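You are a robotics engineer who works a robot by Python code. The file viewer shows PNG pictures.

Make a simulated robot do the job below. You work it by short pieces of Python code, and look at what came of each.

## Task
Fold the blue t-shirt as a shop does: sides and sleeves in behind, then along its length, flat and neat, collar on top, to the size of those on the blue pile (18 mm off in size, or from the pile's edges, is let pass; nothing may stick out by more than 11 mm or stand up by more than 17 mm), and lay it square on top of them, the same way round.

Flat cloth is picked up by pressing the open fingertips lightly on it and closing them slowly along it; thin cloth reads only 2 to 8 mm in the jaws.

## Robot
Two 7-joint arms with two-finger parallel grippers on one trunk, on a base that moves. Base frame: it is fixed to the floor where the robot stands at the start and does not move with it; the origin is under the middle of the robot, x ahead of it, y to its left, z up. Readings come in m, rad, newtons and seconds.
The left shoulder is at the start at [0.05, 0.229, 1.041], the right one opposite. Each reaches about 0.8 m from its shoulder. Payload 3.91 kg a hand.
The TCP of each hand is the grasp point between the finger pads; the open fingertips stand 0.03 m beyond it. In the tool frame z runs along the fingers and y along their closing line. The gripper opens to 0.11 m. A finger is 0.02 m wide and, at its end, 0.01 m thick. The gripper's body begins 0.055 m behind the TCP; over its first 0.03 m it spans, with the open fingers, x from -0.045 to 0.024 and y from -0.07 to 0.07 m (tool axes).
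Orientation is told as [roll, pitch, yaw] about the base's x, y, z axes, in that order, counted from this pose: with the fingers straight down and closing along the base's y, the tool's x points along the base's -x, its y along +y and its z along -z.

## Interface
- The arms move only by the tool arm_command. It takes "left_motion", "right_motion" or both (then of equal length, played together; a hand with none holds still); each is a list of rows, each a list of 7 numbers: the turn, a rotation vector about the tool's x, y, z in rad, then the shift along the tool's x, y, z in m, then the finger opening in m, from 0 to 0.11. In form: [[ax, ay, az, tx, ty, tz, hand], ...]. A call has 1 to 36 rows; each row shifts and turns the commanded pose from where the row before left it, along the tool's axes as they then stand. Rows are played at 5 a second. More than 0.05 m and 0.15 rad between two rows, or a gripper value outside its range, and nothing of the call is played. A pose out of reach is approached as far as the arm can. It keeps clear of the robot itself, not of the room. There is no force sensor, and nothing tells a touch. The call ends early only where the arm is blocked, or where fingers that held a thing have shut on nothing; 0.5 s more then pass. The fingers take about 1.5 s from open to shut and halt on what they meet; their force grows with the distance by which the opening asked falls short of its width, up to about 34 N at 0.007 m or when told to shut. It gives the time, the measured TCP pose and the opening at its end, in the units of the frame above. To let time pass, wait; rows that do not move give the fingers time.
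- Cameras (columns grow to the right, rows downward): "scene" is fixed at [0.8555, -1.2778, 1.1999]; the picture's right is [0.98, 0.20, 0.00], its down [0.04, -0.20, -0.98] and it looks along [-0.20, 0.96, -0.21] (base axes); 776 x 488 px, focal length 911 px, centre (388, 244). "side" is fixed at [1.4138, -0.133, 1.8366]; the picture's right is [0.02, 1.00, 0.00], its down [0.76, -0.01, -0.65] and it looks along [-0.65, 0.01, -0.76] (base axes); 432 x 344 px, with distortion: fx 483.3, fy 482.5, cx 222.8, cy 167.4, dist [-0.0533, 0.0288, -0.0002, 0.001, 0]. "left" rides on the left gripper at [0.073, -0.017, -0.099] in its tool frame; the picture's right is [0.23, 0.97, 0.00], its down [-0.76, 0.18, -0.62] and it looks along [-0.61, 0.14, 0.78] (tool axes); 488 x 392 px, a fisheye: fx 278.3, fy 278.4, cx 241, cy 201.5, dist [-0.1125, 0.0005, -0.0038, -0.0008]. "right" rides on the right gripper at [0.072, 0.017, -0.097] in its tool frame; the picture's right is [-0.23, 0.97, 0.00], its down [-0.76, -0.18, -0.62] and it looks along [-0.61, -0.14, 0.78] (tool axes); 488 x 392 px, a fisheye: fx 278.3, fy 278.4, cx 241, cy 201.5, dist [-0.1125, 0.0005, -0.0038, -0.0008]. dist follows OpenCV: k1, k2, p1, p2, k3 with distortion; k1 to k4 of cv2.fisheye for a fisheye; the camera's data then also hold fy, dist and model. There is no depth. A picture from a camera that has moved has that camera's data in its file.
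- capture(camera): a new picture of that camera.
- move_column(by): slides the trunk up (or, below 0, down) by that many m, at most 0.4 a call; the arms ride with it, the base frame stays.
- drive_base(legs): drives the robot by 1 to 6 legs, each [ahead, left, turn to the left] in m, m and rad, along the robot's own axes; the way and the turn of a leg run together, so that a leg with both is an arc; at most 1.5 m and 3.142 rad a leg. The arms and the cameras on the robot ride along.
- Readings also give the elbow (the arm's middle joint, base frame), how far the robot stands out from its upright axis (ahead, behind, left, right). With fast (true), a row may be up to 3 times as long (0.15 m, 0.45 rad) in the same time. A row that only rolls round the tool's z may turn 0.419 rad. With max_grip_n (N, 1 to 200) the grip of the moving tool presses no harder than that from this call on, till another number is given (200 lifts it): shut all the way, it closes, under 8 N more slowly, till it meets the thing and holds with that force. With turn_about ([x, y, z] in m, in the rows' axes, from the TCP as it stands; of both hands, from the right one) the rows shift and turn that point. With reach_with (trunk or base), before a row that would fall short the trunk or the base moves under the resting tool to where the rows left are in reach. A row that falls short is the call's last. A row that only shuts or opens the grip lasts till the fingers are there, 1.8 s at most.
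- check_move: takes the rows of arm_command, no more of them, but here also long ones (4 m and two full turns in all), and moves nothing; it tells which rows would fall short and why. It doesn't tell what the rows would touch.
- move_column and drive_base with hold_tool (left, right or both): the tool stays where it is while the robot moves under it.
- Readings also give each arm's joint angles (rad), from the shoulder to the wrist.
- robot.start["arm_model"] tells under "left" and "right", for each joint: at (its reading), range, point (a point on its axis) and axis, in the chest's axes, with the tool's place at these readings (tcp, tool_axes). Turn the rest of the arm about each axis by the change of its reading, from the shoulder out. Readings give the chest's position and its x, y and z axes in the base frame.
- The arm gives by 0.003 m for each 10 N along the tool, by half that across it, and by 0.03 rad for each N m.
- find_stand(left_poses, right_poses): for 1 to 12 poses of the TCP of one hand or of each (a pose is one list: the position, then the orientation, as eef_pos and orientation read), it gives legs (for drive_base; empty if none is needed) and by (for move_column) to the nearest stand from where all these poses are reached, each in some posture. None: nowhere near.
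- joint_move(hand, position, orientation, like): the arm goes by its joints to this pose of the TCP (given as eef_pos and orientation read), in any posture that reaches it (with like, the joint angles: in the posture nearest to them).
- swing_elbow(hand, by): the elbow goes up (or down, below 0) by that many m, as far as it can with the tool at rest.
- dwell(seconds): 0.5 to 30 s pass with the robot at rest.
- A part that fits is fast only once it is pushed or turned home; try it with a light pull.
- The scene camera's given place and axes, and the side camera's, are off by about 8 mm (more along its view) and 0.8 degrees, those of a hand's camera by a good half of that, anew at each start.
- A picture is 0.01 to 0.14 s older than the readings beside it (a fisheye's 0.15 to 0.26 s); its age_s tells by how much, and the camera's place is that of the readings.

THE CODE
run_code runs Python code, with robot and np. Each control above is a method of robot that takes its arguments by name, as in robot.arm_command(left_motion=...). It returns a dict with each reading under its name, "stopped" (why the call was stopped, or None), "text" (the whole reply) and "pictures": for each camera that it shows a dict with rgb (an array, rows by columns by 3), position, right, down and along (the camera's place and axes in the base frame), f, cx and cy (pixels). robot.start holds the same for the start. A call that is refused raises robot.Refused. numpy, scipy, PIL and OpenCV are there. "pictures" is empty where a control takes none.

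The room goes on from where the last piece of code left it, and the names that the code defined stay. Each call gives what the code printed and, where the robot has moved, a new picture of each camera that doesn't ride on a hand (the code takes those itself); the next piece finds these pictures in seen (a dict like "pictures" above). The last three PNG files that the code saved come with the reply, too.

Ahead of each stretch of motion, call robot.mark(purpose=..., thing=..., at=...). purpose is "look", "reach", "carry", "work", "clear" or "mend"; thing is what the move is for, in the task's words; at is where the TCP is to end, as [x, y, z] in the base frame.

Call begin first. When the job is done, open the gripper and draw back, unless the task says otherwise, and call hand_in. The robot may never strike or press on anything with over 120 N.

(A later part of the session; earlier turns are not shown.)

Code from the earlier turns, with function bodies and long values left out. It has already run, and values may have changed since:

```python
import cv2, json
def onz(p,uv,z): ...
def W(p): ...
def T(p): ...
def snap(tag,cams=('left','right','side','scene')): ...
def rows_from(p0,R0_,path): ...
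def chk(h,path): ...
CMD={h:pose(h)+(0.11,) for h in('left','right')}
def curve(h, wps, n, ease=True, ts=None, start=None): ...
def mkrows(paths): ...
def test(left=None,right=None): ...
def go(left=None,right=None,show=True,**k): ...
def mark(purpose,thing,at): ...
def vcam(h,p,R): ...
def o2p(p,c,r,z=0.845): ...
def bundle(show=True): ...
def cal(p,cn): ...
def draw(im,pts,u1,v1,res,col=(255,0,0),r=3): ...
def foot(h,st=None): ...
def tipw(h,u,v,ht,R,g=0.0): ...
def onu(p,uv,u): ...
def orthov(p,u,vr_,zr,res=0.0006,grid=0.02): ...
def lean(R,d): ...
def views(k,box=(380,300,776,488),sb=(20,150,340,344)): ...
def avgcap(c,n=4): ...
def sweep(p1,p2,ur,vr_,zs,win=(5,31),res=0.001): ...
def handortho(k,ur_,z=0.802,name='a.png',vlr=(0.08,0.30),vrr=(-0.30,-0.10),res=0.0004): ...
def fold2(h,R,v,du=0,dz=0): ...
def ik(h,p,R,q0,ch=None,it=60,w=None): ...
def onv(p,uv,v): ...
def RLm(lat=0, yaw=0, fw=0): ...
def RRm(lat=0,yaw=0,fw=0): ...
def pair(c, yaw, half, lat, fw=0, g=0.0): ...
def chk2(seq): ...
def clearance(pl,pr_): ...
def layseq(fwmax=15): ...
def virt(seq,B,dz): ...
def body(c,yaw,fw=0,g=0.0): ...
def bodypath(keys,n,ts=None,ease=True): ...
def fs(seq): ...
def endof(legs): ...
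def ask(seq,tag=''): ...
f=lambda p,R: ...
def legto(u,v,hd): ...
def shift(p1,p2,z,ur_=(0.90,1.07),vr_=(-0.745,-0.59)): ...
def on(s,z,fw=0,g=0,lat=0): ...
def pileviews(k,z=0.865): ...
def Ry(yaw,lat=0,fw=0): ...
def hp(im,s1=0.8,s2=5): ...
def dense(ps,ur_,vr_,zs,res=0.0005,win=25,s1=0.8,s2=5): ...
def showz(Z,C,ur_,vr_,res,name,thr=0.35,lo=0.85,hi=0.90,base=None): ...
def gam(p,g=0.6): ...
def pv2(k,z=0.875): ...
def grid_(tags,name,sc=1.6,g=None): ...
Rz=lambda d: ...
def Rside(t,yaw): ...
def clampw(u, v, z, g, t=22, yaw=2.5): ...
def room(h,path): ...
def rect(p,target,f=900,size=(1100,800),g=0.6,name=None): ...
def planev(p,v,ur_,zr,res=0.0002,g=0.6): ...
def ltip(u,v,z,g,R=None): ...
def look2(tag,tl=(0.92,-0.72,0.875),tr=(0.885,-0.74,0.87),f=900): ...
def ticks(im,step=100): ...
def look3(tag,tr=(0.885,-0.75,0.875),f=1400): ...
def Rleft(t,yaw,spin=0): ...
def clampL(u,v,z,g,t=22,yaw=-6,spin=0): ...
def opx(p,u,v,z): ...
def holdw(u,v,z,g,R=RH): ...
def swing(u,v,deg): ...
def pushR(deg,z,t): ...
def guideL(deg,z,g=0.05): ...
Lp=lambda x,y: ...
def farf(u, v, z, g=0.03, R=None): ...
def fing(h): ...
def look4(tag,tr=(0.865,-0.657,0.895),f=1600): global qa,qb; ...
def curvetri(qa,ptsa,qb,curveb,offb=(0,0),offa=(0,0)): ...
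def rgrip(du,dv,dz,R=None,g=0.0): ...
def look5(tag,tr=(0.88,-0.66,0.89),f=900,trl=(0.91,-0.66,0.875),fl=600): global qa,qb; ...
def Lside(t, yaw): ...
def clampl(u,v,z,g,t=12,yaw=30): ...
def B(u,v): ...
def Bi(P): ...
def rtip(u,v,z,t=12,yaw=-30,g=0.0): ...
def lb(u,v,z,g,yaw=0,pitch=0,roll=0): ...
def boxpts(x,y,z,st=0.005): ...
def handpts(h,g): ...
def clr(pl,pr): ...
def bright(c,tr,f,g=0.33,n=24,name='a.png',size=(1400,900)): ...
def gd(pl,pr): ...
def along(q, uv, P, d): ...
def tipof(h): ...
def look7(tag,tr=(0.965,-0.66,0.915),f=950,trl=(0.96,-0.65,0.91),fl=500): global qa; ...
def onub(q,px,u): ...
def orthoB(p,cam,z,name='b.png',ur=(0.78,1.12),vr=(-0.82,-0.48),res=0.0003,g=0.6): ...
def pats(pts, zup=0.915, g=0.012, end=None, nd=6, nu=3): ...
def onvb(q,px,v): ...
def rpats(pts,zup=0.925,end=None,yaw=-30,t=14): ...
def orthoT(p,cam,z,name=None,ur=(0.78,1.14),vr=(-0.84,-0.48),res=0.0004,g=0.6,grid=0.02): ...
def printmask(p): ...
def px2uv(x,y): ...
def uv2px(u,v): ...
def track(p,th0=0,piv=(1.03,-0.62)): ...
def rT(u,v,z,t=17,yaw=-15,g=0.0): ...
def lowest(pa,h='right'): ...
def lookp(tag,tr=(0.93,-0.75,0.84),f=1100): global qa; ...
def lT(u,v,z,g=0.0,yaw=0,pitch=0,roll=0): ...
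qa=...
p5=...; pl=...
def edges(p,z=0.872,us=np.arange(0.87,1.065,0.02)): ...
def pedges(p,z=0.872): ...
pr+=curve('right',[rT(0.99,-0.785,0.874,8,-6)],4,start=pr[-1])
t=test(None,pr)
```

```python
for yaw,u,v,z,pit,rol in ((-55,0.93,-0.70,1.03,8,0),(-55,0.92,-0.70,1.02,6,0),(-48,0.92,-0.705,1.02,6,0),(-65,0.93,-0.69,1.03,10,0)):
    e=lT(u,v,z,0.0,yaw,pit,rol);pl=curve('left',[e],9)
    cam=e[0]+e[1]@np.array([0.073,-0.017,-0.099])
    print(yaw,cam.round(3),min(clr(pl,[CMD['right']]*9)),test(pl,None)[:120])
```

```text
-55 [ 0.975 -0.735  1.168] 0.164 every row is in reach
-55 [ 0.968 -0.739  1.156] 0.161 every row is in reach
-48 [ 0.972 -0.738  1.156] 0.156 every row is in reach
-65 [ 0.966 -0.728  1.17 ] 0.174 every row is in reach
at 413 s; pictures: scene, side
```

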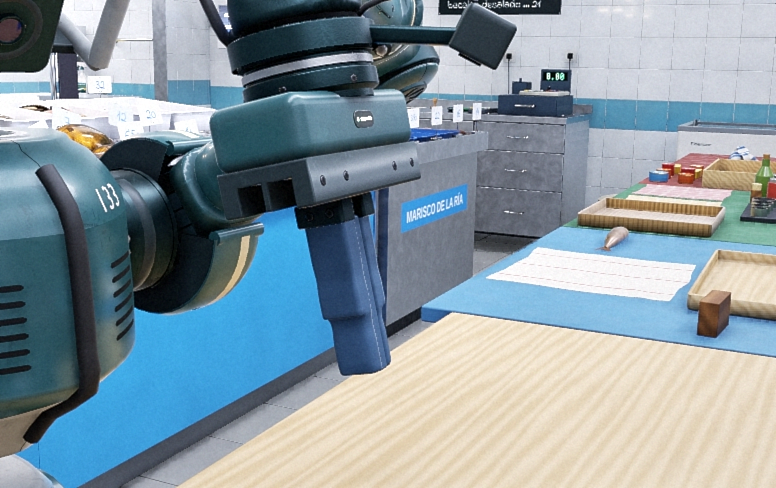

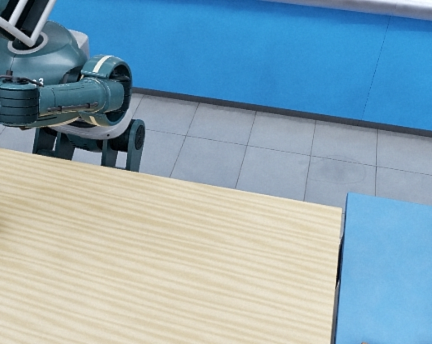

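```python
mark('look','blue t-shirt',(0.92,-0.712,1.02))
e=lT(0.92,-0.712,1.02,0.0,-62,5,0);print((e[0]+e[1]@np.array([0.073,-0.017,-0.099])).round(3))
pl=curve('left',[e],10)
pr=curve('right',[rT(0.95,-0.785,0.8715,8,-6)],10)
t=test(pl,pr);print(t,min(clr(pl,pr)))
def lookq(tag,tr=(0.95,-0.72,0.865),f=900,z=0.865):
    global qa
    k=snap(tag,());k['left']=avgcap('left');k['right']=avgcap('right')
    qa=bright('right',tr,f,g=0.45,n=12,name='a.png',size=(1400,900));k['qa']=qa
    _=orthoT(k['left'],'left',z,name='c.png',ur=(0.80,1.10),vr=(-0.82,-0.52),res=0.00027,grid=0.01,g=0.7)
    return k
if t.startswith('every'):
    go(pl,pr);p7=lookq('p7');E7=pedges(p7['left'],0.865)
```

```text
[ 0.964 -0.758  1.155]
every row is in reach 0.147
t 415.1 stopped None base [ 0.4772 -0.5189] -0.0726 chest [ 0.474  -0.5159  1.041 ]
  left [ 0.9199 -0.7099  1.049 ] [ -0.3   5.  117.8] grip 0.0 q [1.998, -0.335, -1.506, 0.745, -1.248, 1.723, 0.122] elb [ 0.791 -0.431  1.161]
  right [ 0.9474 -0.8148  0.8763] [82.1  0.2 -6. ] grip 0.0 q [1.611, 1.037, -2.112, 1.293, 0.157, 1.297, 2.684] elb [ 0.66  -1.018  1.038]
  err left [ 1.1 -0.2 -0.9] mm [ 0.15 -0.25 -0.15]
  err right [ 0.5 -0.2  0.6] mm [0.12 0.16 0.  ]
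["left joints allow a turn about the tool's z of: [3.142, -2.967]", "right joints allow a turn about the tool's z of: [0.524, -6.109]"]
u     [0.87 0.89 0.91 0.93 0.95 0.97 0.99 1.01 1.03 1.05]
left  [-546. -545. -544. -544. -543. -542. -543. -544. -544. -545.]
right [-761. -764. -764. -764. -765. -765. -764. -764. -763. -762.]
width [215. 218. 220. 221. 222. 223. 222. 220. 219. 216.]
at 415 s; pictures: scene, side, a.png, c.png
```

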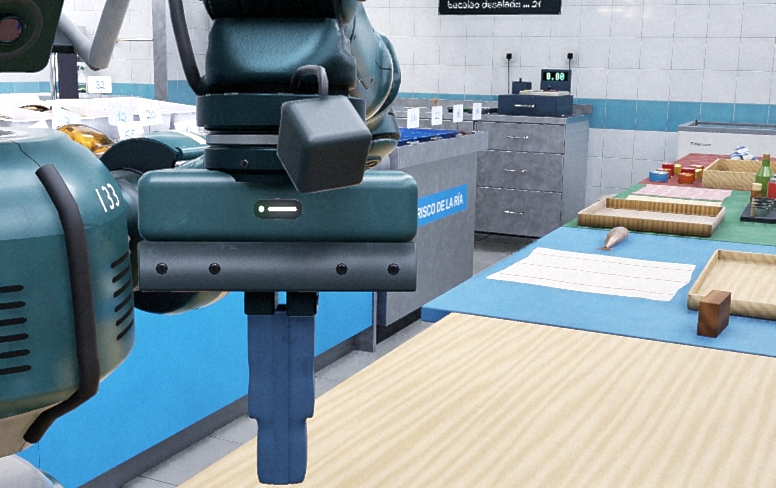

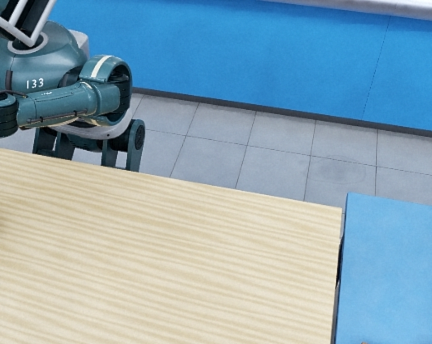

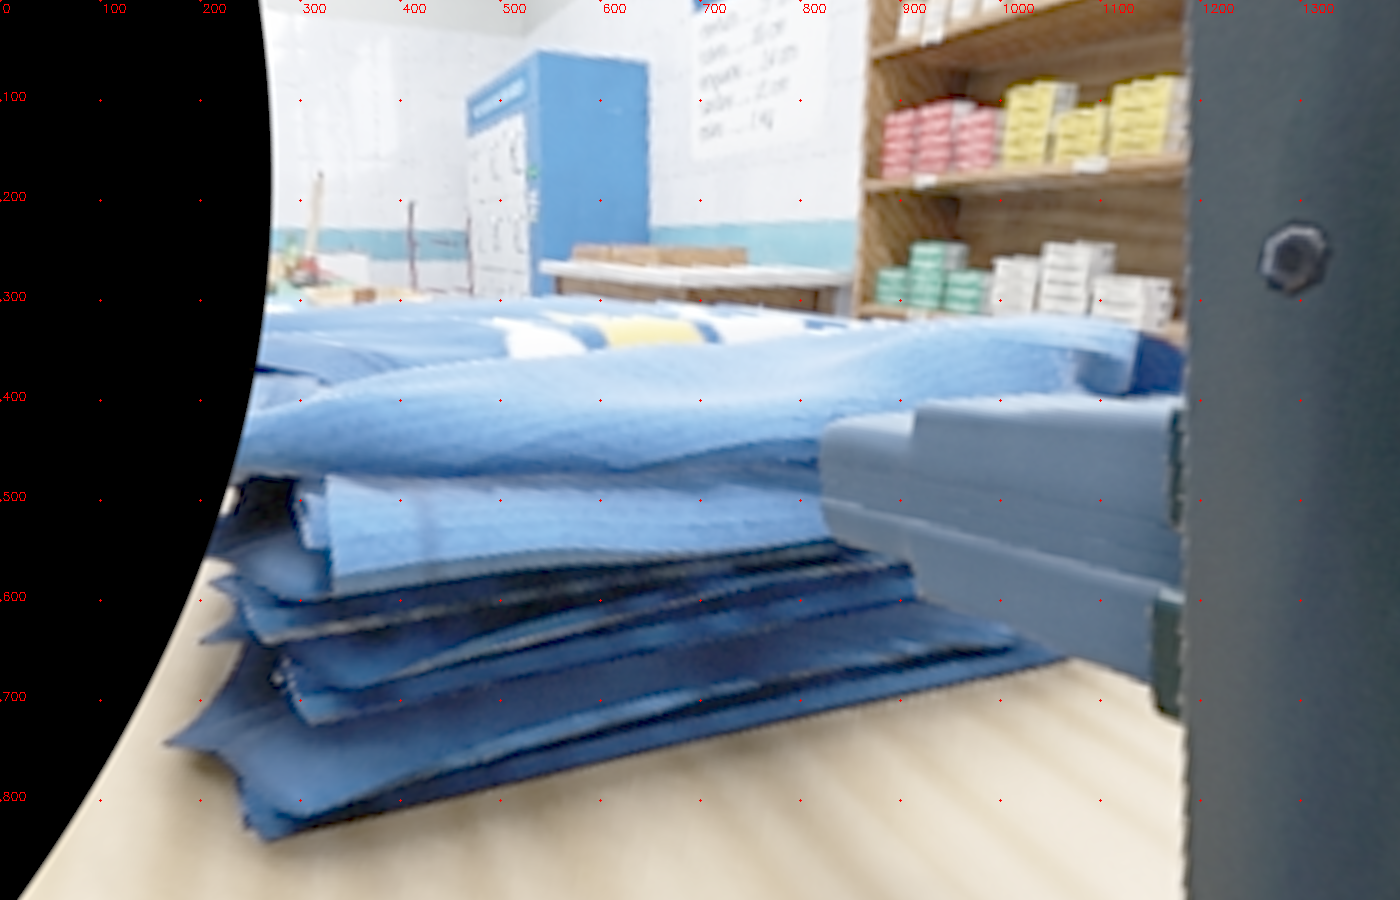

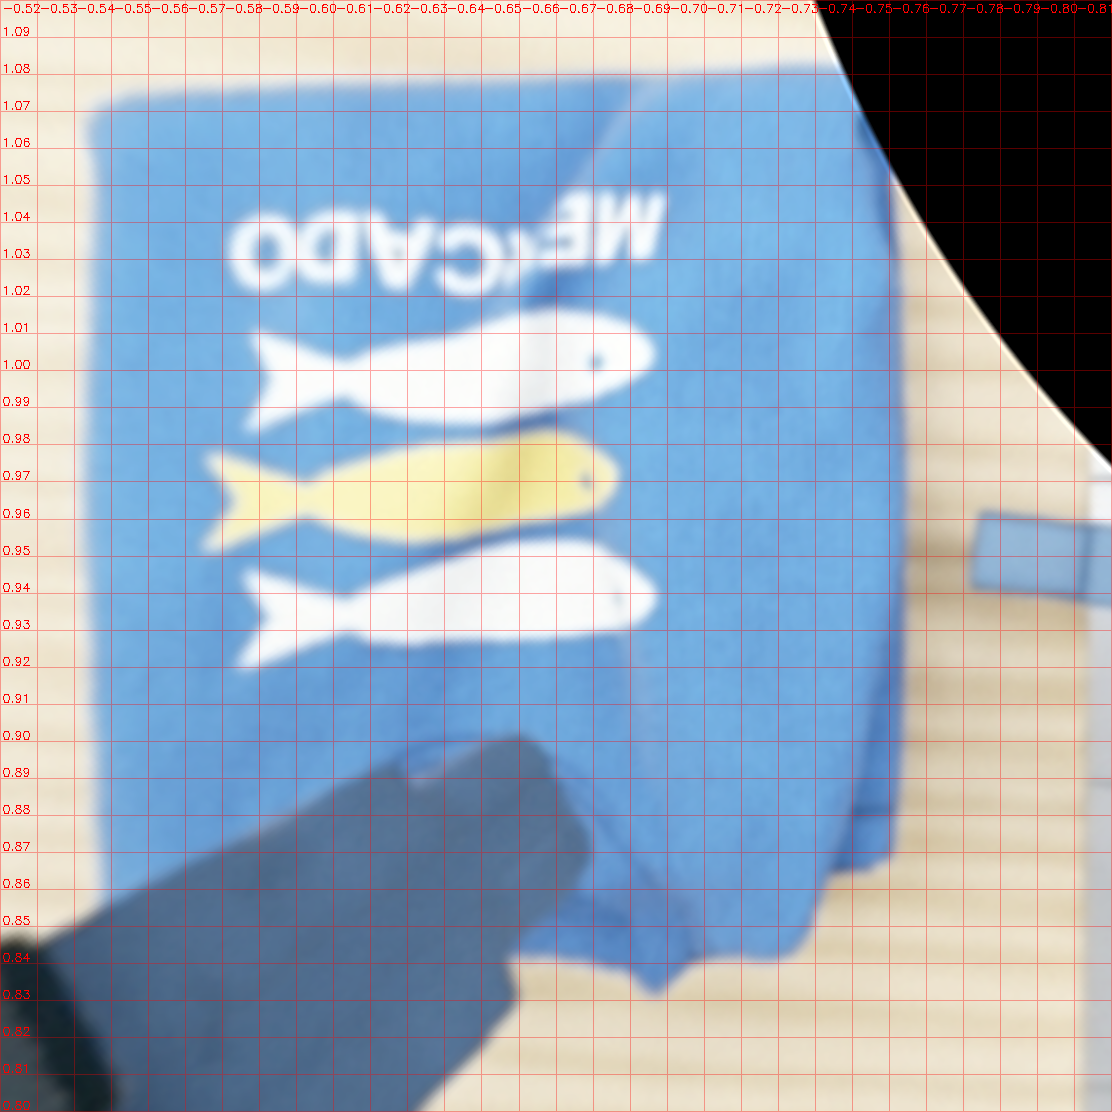

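```python
mark('work','blue t-shirt',(0.95,-0.745,0.8735))
pr=curve('right',[rT(0.95,-0.77,0.8735,2,-4),rT(0.95,-0.745,0.8735,0,-3)],8);pr+=[pr[-1]]
pr+=curve('right',[rT(0.948,-0.768,0.8735,0,-3),rT(0.905,-0.782,0.872,0,-5)],6,start=pr[-1])
print(min(x for x in lowest(pr) if x));t=test(None,pr);print(t)
if t.startswith('every') and min(x for x in lowest(pr) if x)>0.80:
    go(None,pr);p8=lookq('p8');E8=pedges(p8['left'],0.865)
```

```text
0.804
every row is in reach
t 418.5 stopped None base [ 0.4772 -0.5189] -0.0726 chest [ 0.4742 -0.5158  1.0409]
  left [ 0.9202 -0.7096  1.0491] [ -0.2   5.1 117.9] grip 0.0 q [2.0, -0.333, -1.506, 0.747, -1.246, 1.721, 0.124] elb [ 0.791 -0.43   1.161]
  right [ 0.9026 -0.8118  0.873 ] [89.8  0.2 -4.7] grip 0.0 q [1.546, 1.14, -2.096, 1.431, 0.216, 1.33, 2.585] elb [ 0.63  -1.033  1.028]
  err right [0.2 0.1 1. ] mm [-0.2   0.25  0.27]
["right joints allow a turn about the tool's z of: [0.524, -5.934]"]
u     [0.87 0.89 0.91 0.93 0.95 0.97 0.99 1.01 1.03 1.05]
left  [-546. -544. -543. -543. -542. -541. -541. -542. -543. -544.]
right [-761. -763. -764. -764. -764. -764. -763. -763. -762. -760.]
width [215. 218. 221. 222. 223. 223. 222. 220. 219. 216.]
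at 418 s; pictures: scene, side, a.png, c.png
```

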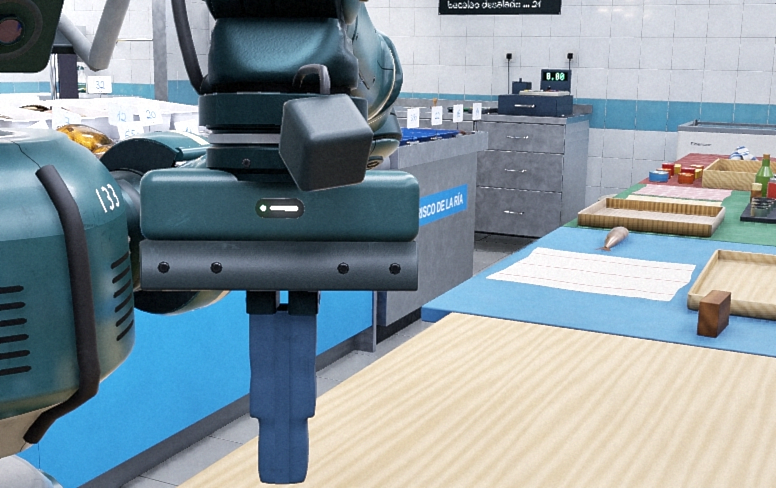

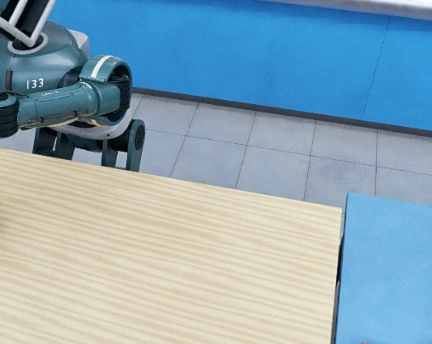

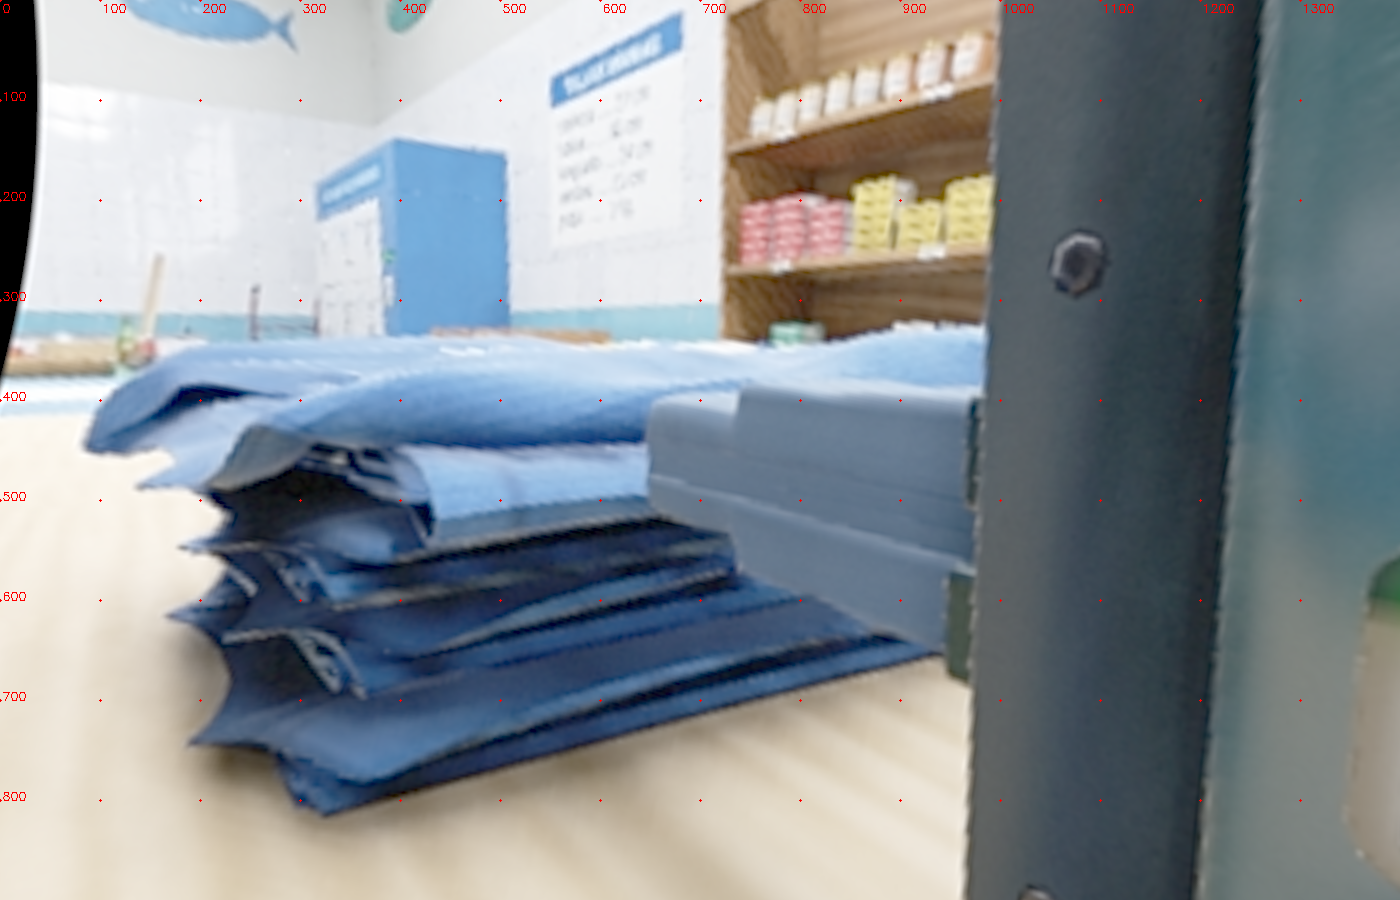

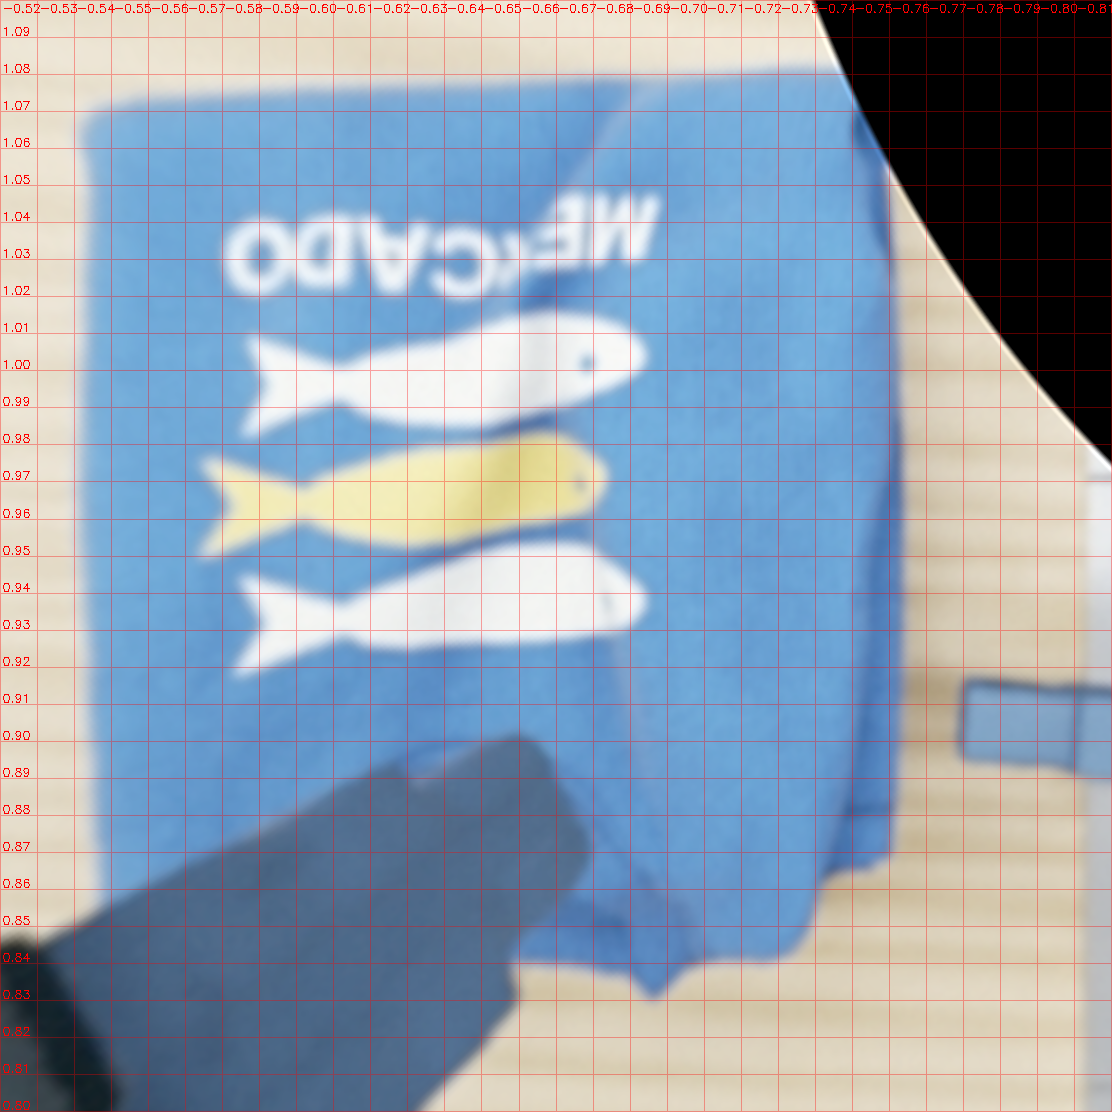

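```python
mark('work','blue t-shirt',(0.905,-0.742,0.8725))
pr=curve('right',[rT(0.905,-0.779,0.857,12,-4)],4)
pr+=curve('right',[rT(0.905,-0.757,0.858,12,-3),rT(0.905,-0.754,0.872,3,-3),rT(0.905,-0.742,0.8725,0,-3)],12,start=pr[-1]);pr+=[pr[-1]]
print(min(x for x in lowest(pr) if x));t=test(None,pr);print(t)
if t.startswith('every') and min(x for x in lowest(pr) if x)>0.80:
    go(None,pr);p9=lookq('p9',tr=(0.91,-0.73,0.865),f=1100);E9=pedges(p9['left'],0.865)
```

```text
0.803
every row is in reach
t 422.1 stopped None base [ 0.4772 -0.5189] -0.0726 chest [ 0.4741 -0.5157  1.0413]
  left [ 0.92   -0.7097  1.0491] [ -0.2   5.1 117.9] grip 0.0 q [1.998, -0.333, -1.506, 0.749, -1.248, 1.721, 0.126] elb [ 0.791 -0.43   1.161]
  right [ 0.9032 -0.7719  0.8734] [89.8 -0.1 -3.1] grip 0.0 q [1.525, 1.101, -2.059, 1.506, 0.213, 1.239, 2.578] elb [ 0.641 -1.027  1.025]
  err right [-0.2  0.1  0.9] mm [-0.22 -0.1  -0.07]
["right joints allow a turn about the tool's z of: [0.524, -6.283]"]
u     [0.87 0.89 0.91 0.93 0.95 0.97 0.99 1.01 1.03 1.05]
left  [-546. -545. -543. -543. -542. -541. -542. -542. -543. -544.]
right [-751. -747. -840. -748. -753. -758. -760. -761. -761. -760.]
width [205. 202. 296. 205. 211. 218. 219. 219. 218. 217.]
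at 422 s; pictures: scene, side, a.png, c.png
```

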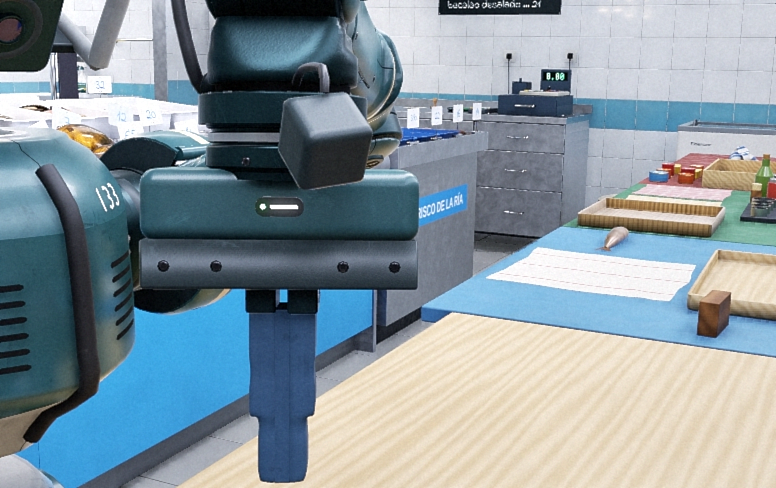

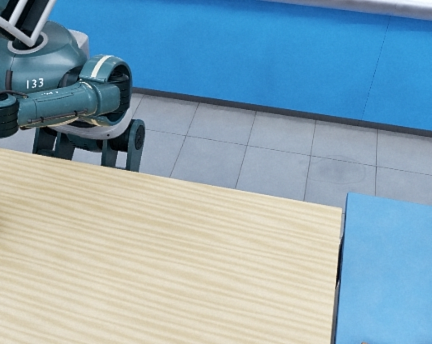

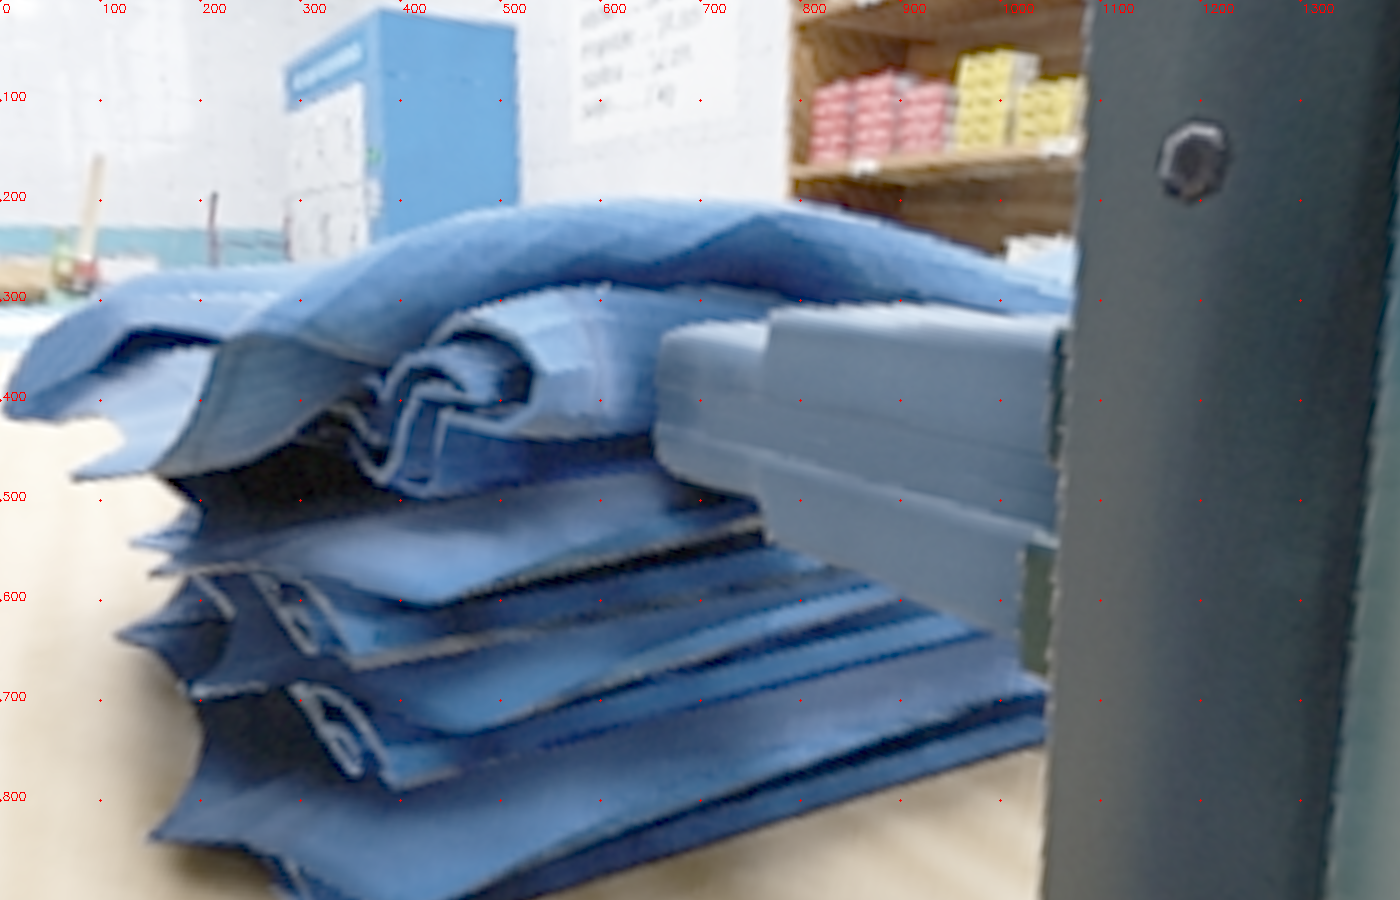

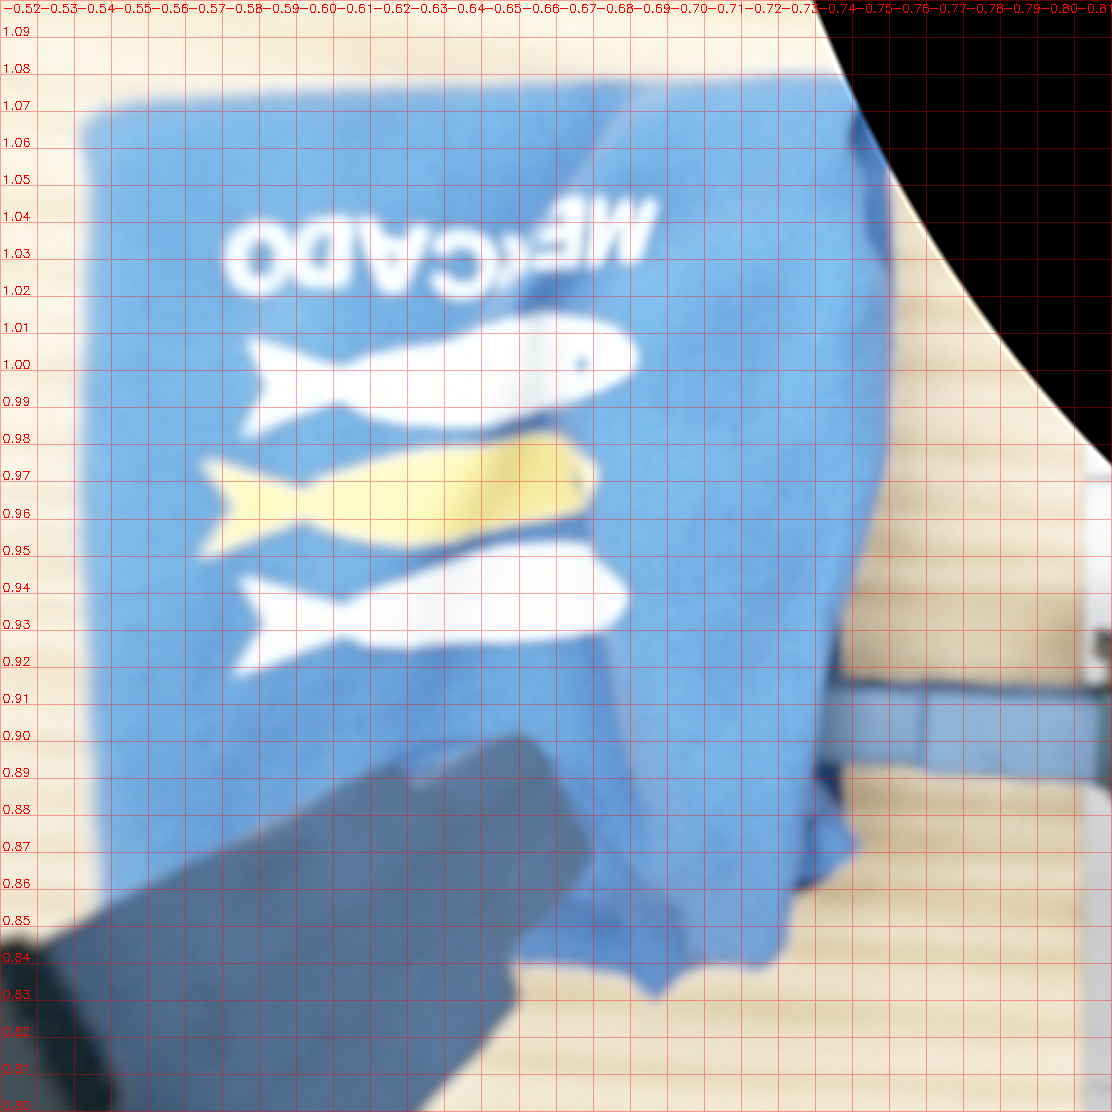

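```python
mark('clear','blue t-shirt',(0.88,-0.785,0.872))
pr=curve('right',[rT(0.904,-0.768,0.872,1,-4),rT(0.88,-0.785,0.872,4,-12)],7)
t=test(None,pr);print(t)
if t.startswith('every'):
    go(None,pr);p10=lookq('p10',tr=(0.91,-0.73,0.865),f=1100);E10=pedges(p10['left'],0.865)
```

```text
every row is in reach
t 423.9 stopped None base [ 0.4772 -0.5189] -0.0726 chest [ 0.4741 -0.5158  1.0413]
  left [ 0.9199 -0.7096  1.0491] [ -0.2   5.1 117.9] grip 0.0 q [1.998, -0.333, -1.506, 0.749, -1.248, 1.721, 0.126] elb [ 0.791 -0.43   1.161]
  right [ 0.8742 -0.8138  0.8751] [ 86.   -0.2 -11.9] grip 0.0 q [1.578, 1.326, -2.077, 1.66, 0.131, 1.119, 2.616] elb [ 0.576 -1.05   1.032]
  err right [0.4 0.5 1. ] mm [-0.05 -0.22  0.1 ]
["right joints allow a turn about the tool's z of: [0.524, -5.76]"]
u     [0.87 0.89 0.91 0.93 0.95 0.97 0.99 1.01 1.03 1.05]
left  [-546. -545. -544. -543. -542. -541. -542. -543. -543. -544.]
right [-760. -760. -760. -762. -764. -764. -764. -764. -762. -760.]
width [214. 215. 216. 219. 222. 222. 222. 221. 219. 216.]
at 424 s; pictures: scene, side, a.png, c.png
```

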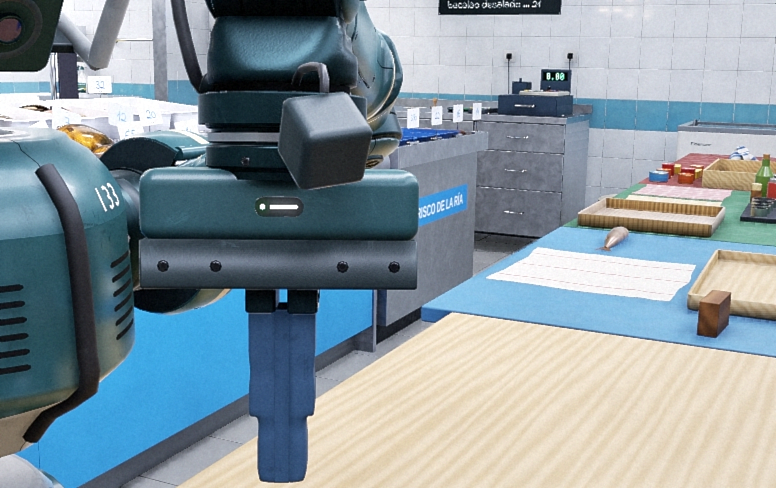

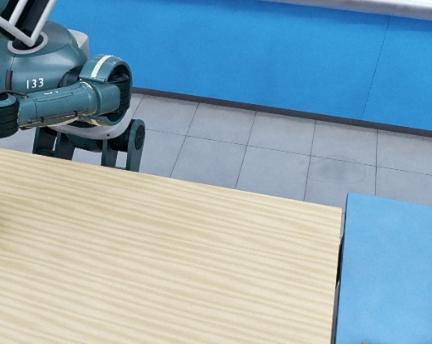

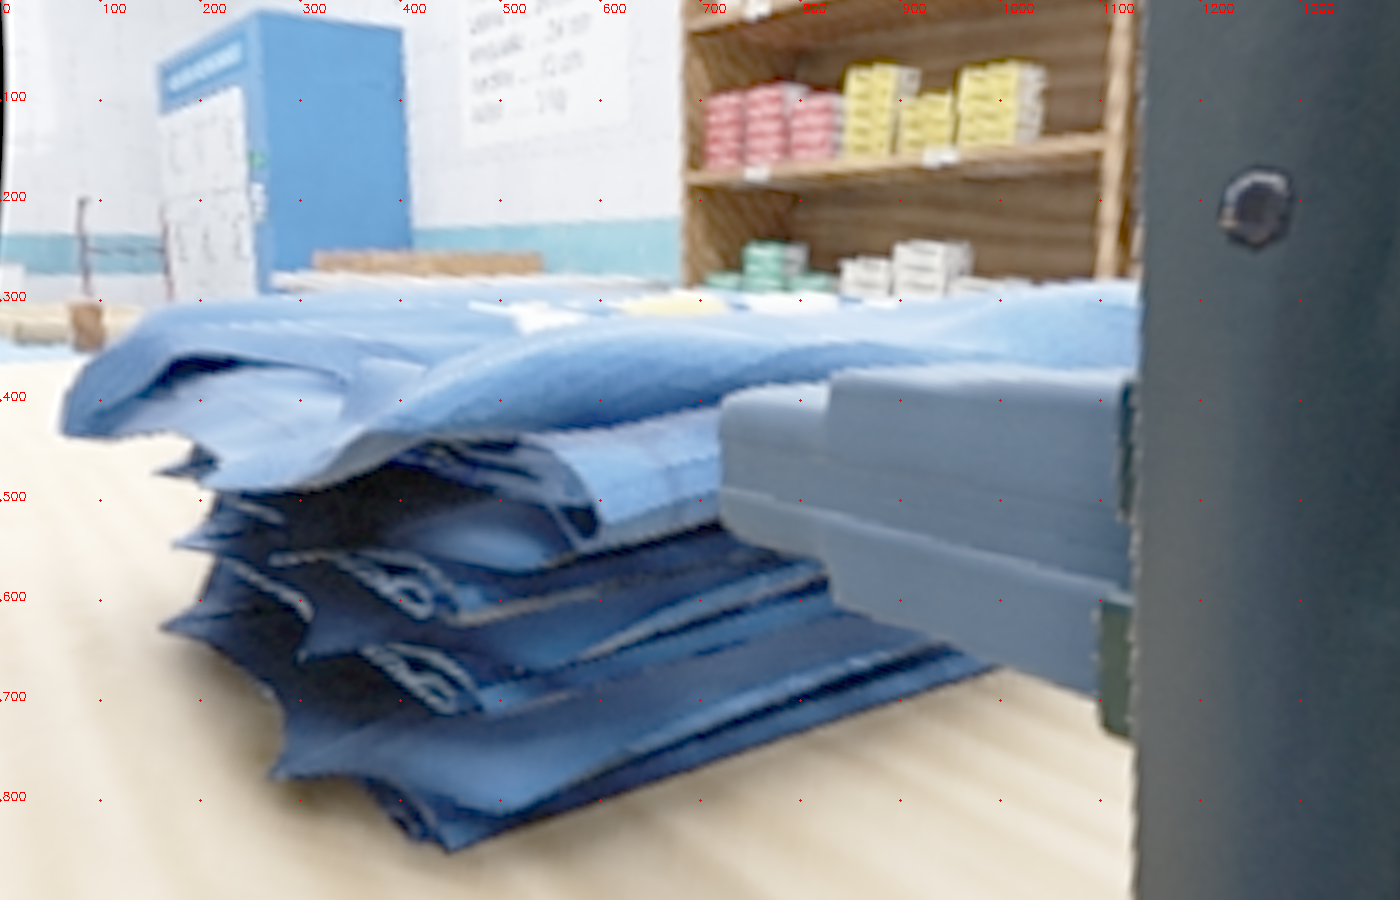

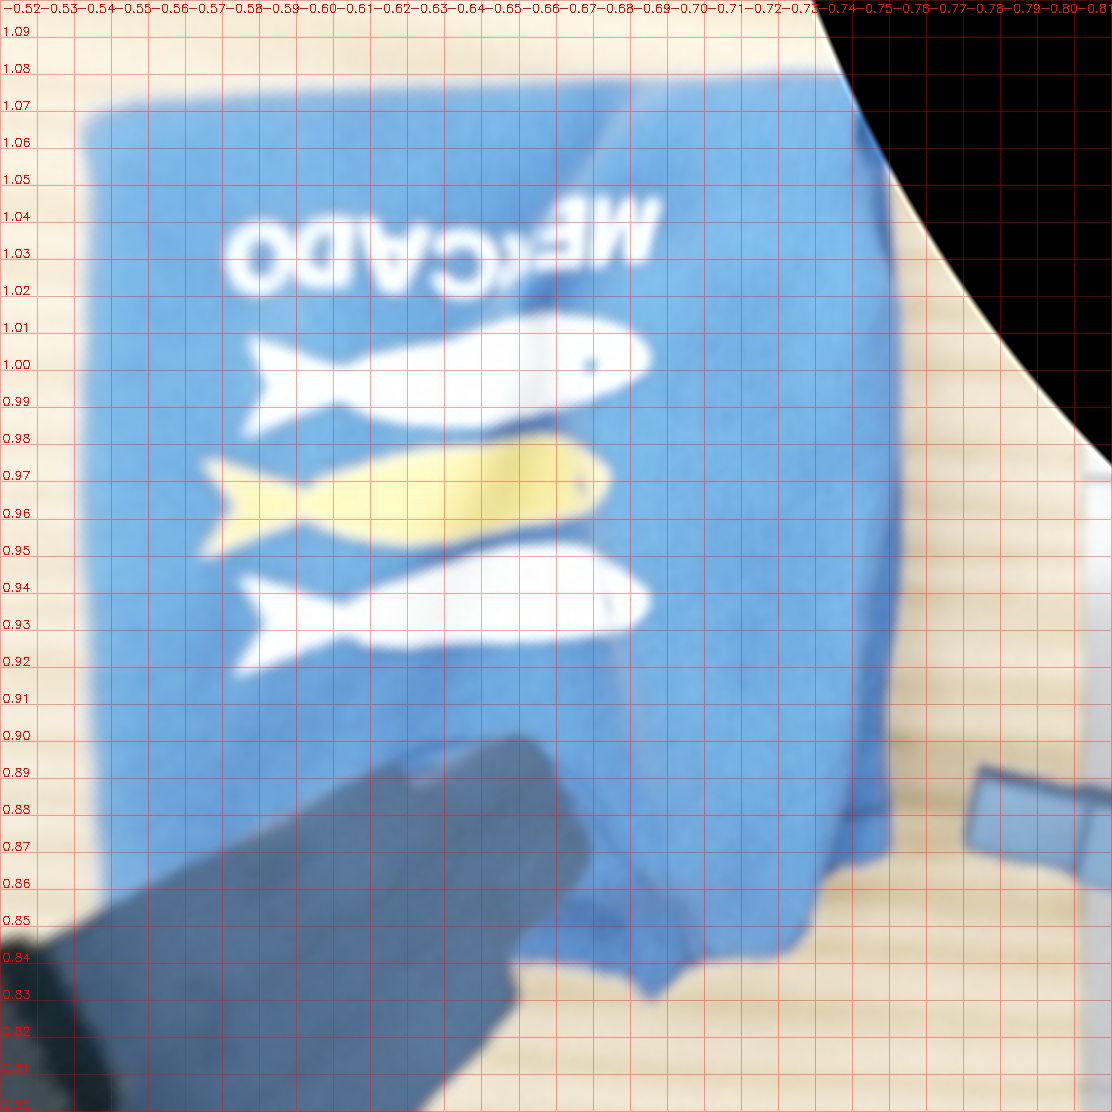

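```python
mark('work','blue t-shirt',(0.985,-0.70,0.877))
pr=curve('right',[rT(0.92,-0.775,0.912,10,-10),rT(0.985,-0.713,0.915,14,-8),rT(0.985,-0.712,0.877,14,-8)],13)
pr+=curve('right',[rT(0.985,-0.70,0.877,14,-8)],6,start=pr[-1])
print(min(x for x in lowest(pr) if x),min(clr([CMD['left']]*len(pr),pr)));t=test(None,pr);print(t)
if t.startswith('every') and min(x for x in lowest(pr) if x)>0.80 and min(clr([CMD['left']]*len(pr),pr))>0.02:
    go(None,pr);p11=lookq('p11',tr=(0.95,-0.72,0.865),f=800);E11=pedges(p11['left'],0.865)
```

```text
0.83 0.061
every row is in reach
t 428.0 stopped None base [ 0.4772 -0.5189] -0.0726 chest [ 0.4739 -0.5157  1.041 ]
  left [ 0.9198 -0.7096  1.0492] [ -0.3   5.1 117.9] grip 0.0 q [2.0, -0.333, -1.51, 0.747, -1.243, 1.719, 0.124] elb [ 0.791 -0.43   1.162]
  right [ 0.9816 -0.7297  0.8862] [76.1  0.2 -8. ] grip 0.0 q [1.646, 0.915, -2.047, 1.408, 0.084, 1.002, 2.819] elb [ 0.692 -0.997  1.047]
  err right [ 0.7 -0.9  1.9] mm [ 0.12  0.21 -0.  ]
["right joints allow a turn about the tool's z of: [0.349, -6.283]"]
u     [0.87 0.89 0.91 0.93 0.95 0.97 0.99 1.01 1.03 1.05]
left  [-546. -545. -544. -543. -542. -541. -542. -542. -543. -544.]
right [-760. -760. -760. -764. -764. -808. -806. -763. -762. -760.]
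width [213. 215. 217. 221. 223. 267. 265. 220. 219. 217.]
at 428 s; pictures: scene, side, a.png, c.png
```

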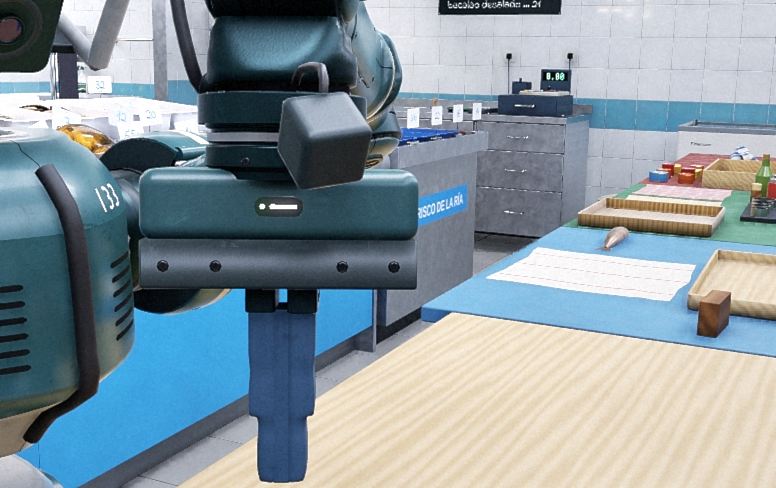

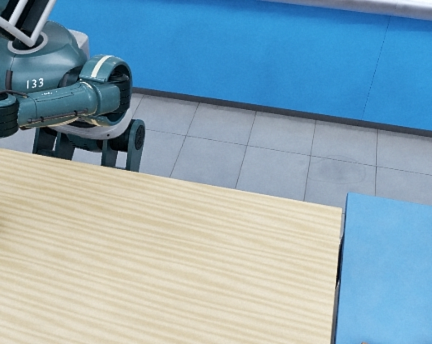

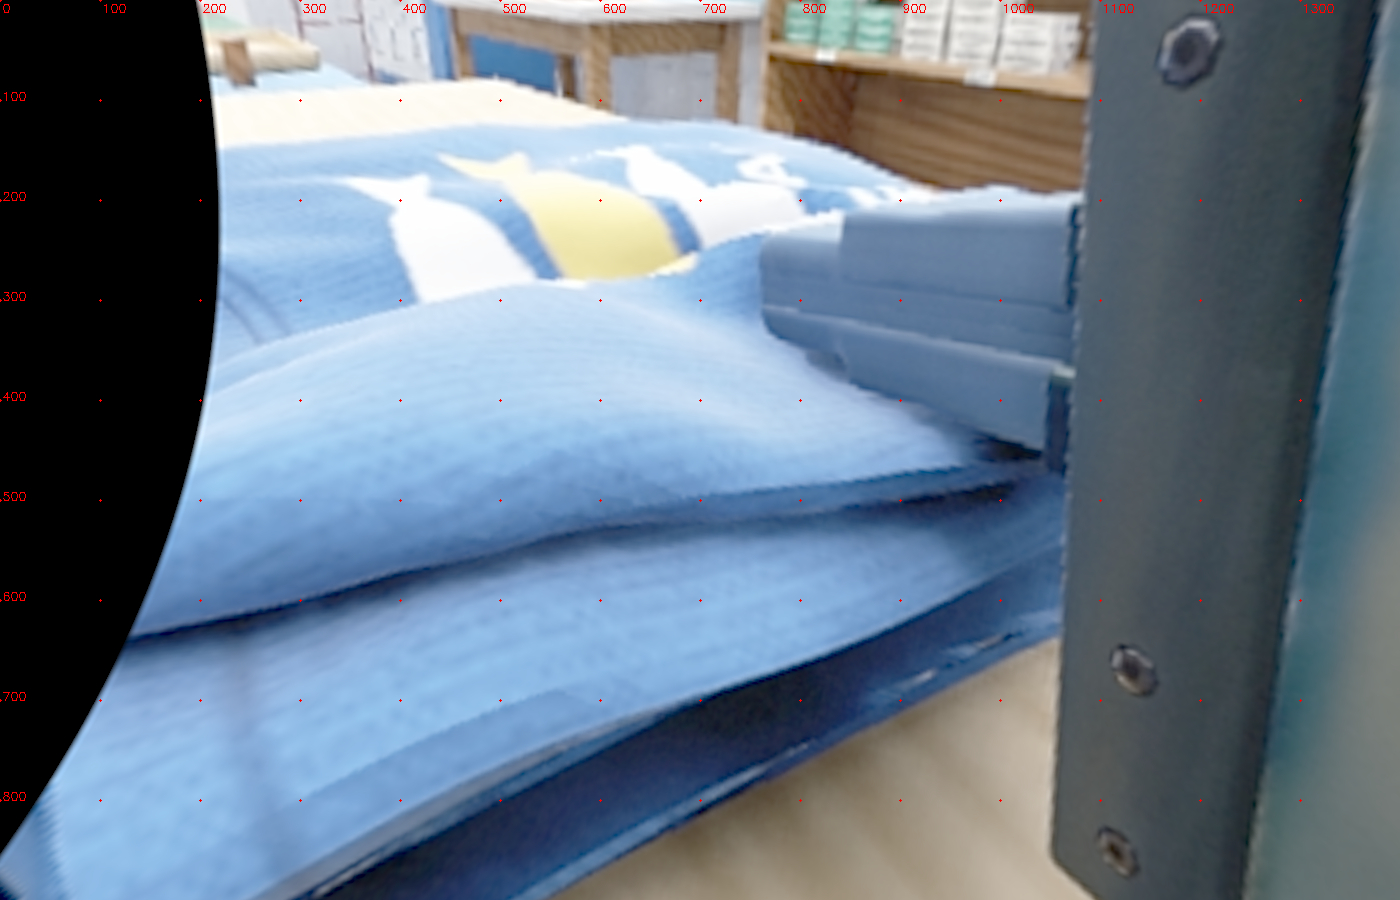

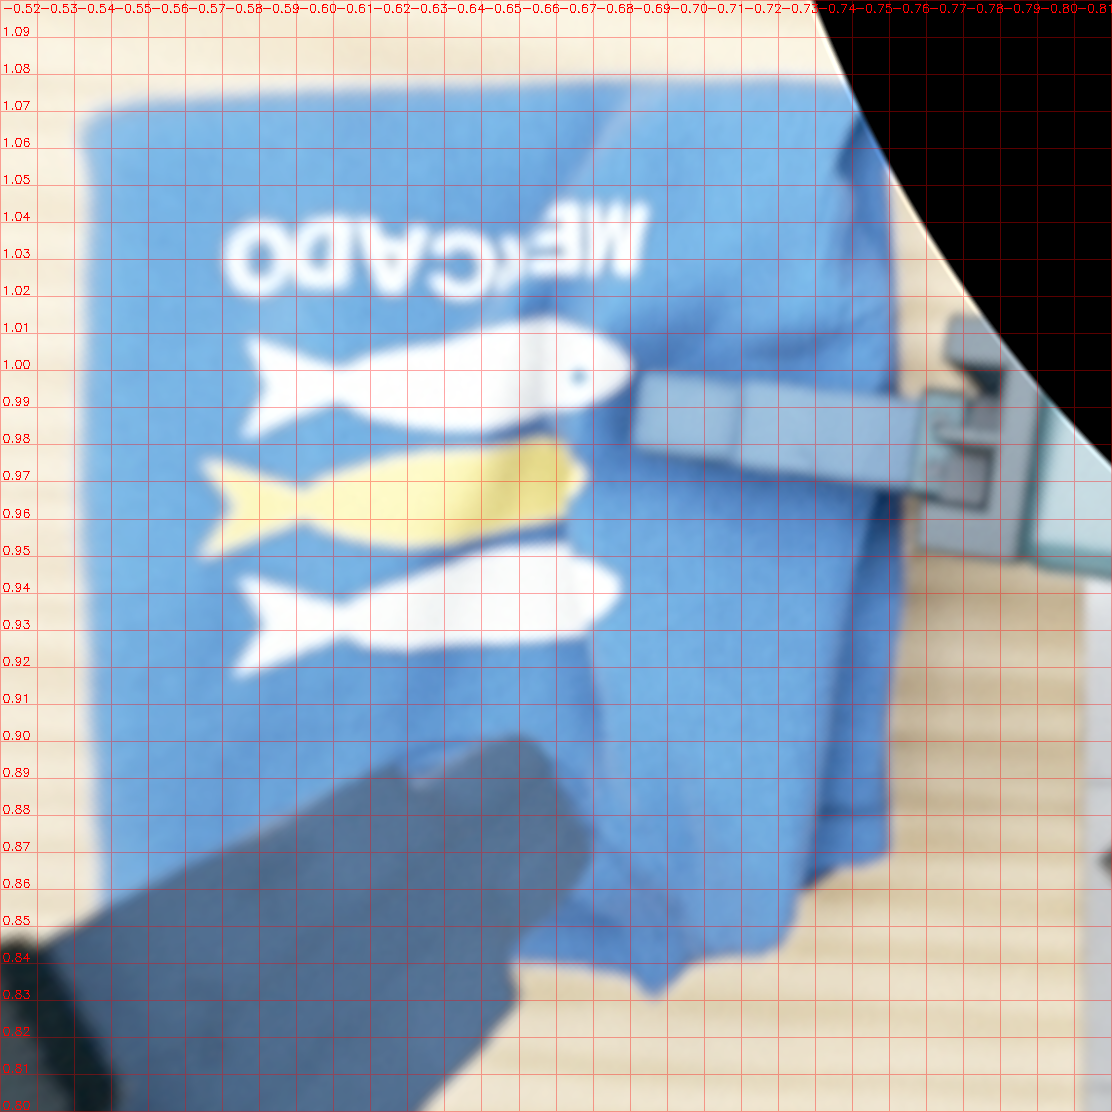

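```python
mark('reach','blue t-shirt',(0.897,-0.732,0.93))
pr=curve('right',[rT(0.985,-0.706,0.878,14,-8),rT(0.984,-0.715,0.912,14,-8),rT(0.965,-0.835,0.905,12,-14)],12,ts=[0,0.2,0.45,1])
pl=curve('left',[lT(0.915,-0.712,1.01,0.015,-40,5,-2),lT(0.897,-0.732,0.93,0.04,-4,6,-6)],12,ts=[0,0.55,1])
print(clr(pl,pr));t=test(pl,pr);print(t)
if t.startswith('every') and min(clr(pl,pr))>0.02:
    go(pl,pr);p12=lookq('p12',tr=(0.92,-0.73,0.88),f=900,z=0.875)
```

```text
[0.073, 0.074, 0.074, 0.066, 0.059, 0.061, 0.067, 0.075, 0.081, 0.081, 0.083, 0.087]
every row is in reach
t 430.9 stopped None base [ 0.4772 -0.5189] -0.0726 chest [ 0.4741 -0.5158  1.0411]
  left [ 0.8949 -0.7286  0.959 ] [  6.    6.1 176.6] grip 0.0384 q [1.916, -0.274, -1.66, 1.072, -1.272, 1.447, 1.347] elb [ 0.809 -0.415  1.139]
  right [ 0.9584 -0.8641  0.9124] [ 78.    0.2 -14.1] grip 0.0 q [1.712, 1.145, -2.082, 1.293, 0.058, 1.246, 2.841] elb [ 0.629 -1.033  1.052]
  err left [ 0.8  0.1 -0.7] mm [ 0.01 -0.11 -0.02]
  err right [ 0.5 -0.6  1.2] mm [ 0.04  0.23 -0.07]
["left joints allow a turn about the tool's z of: [4.363, -1.745]", "right joints allow a turn about the tool's z of: [0.175, -6.109]"]
at 431 s; pictures: scene, side, a.png, c.png
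```

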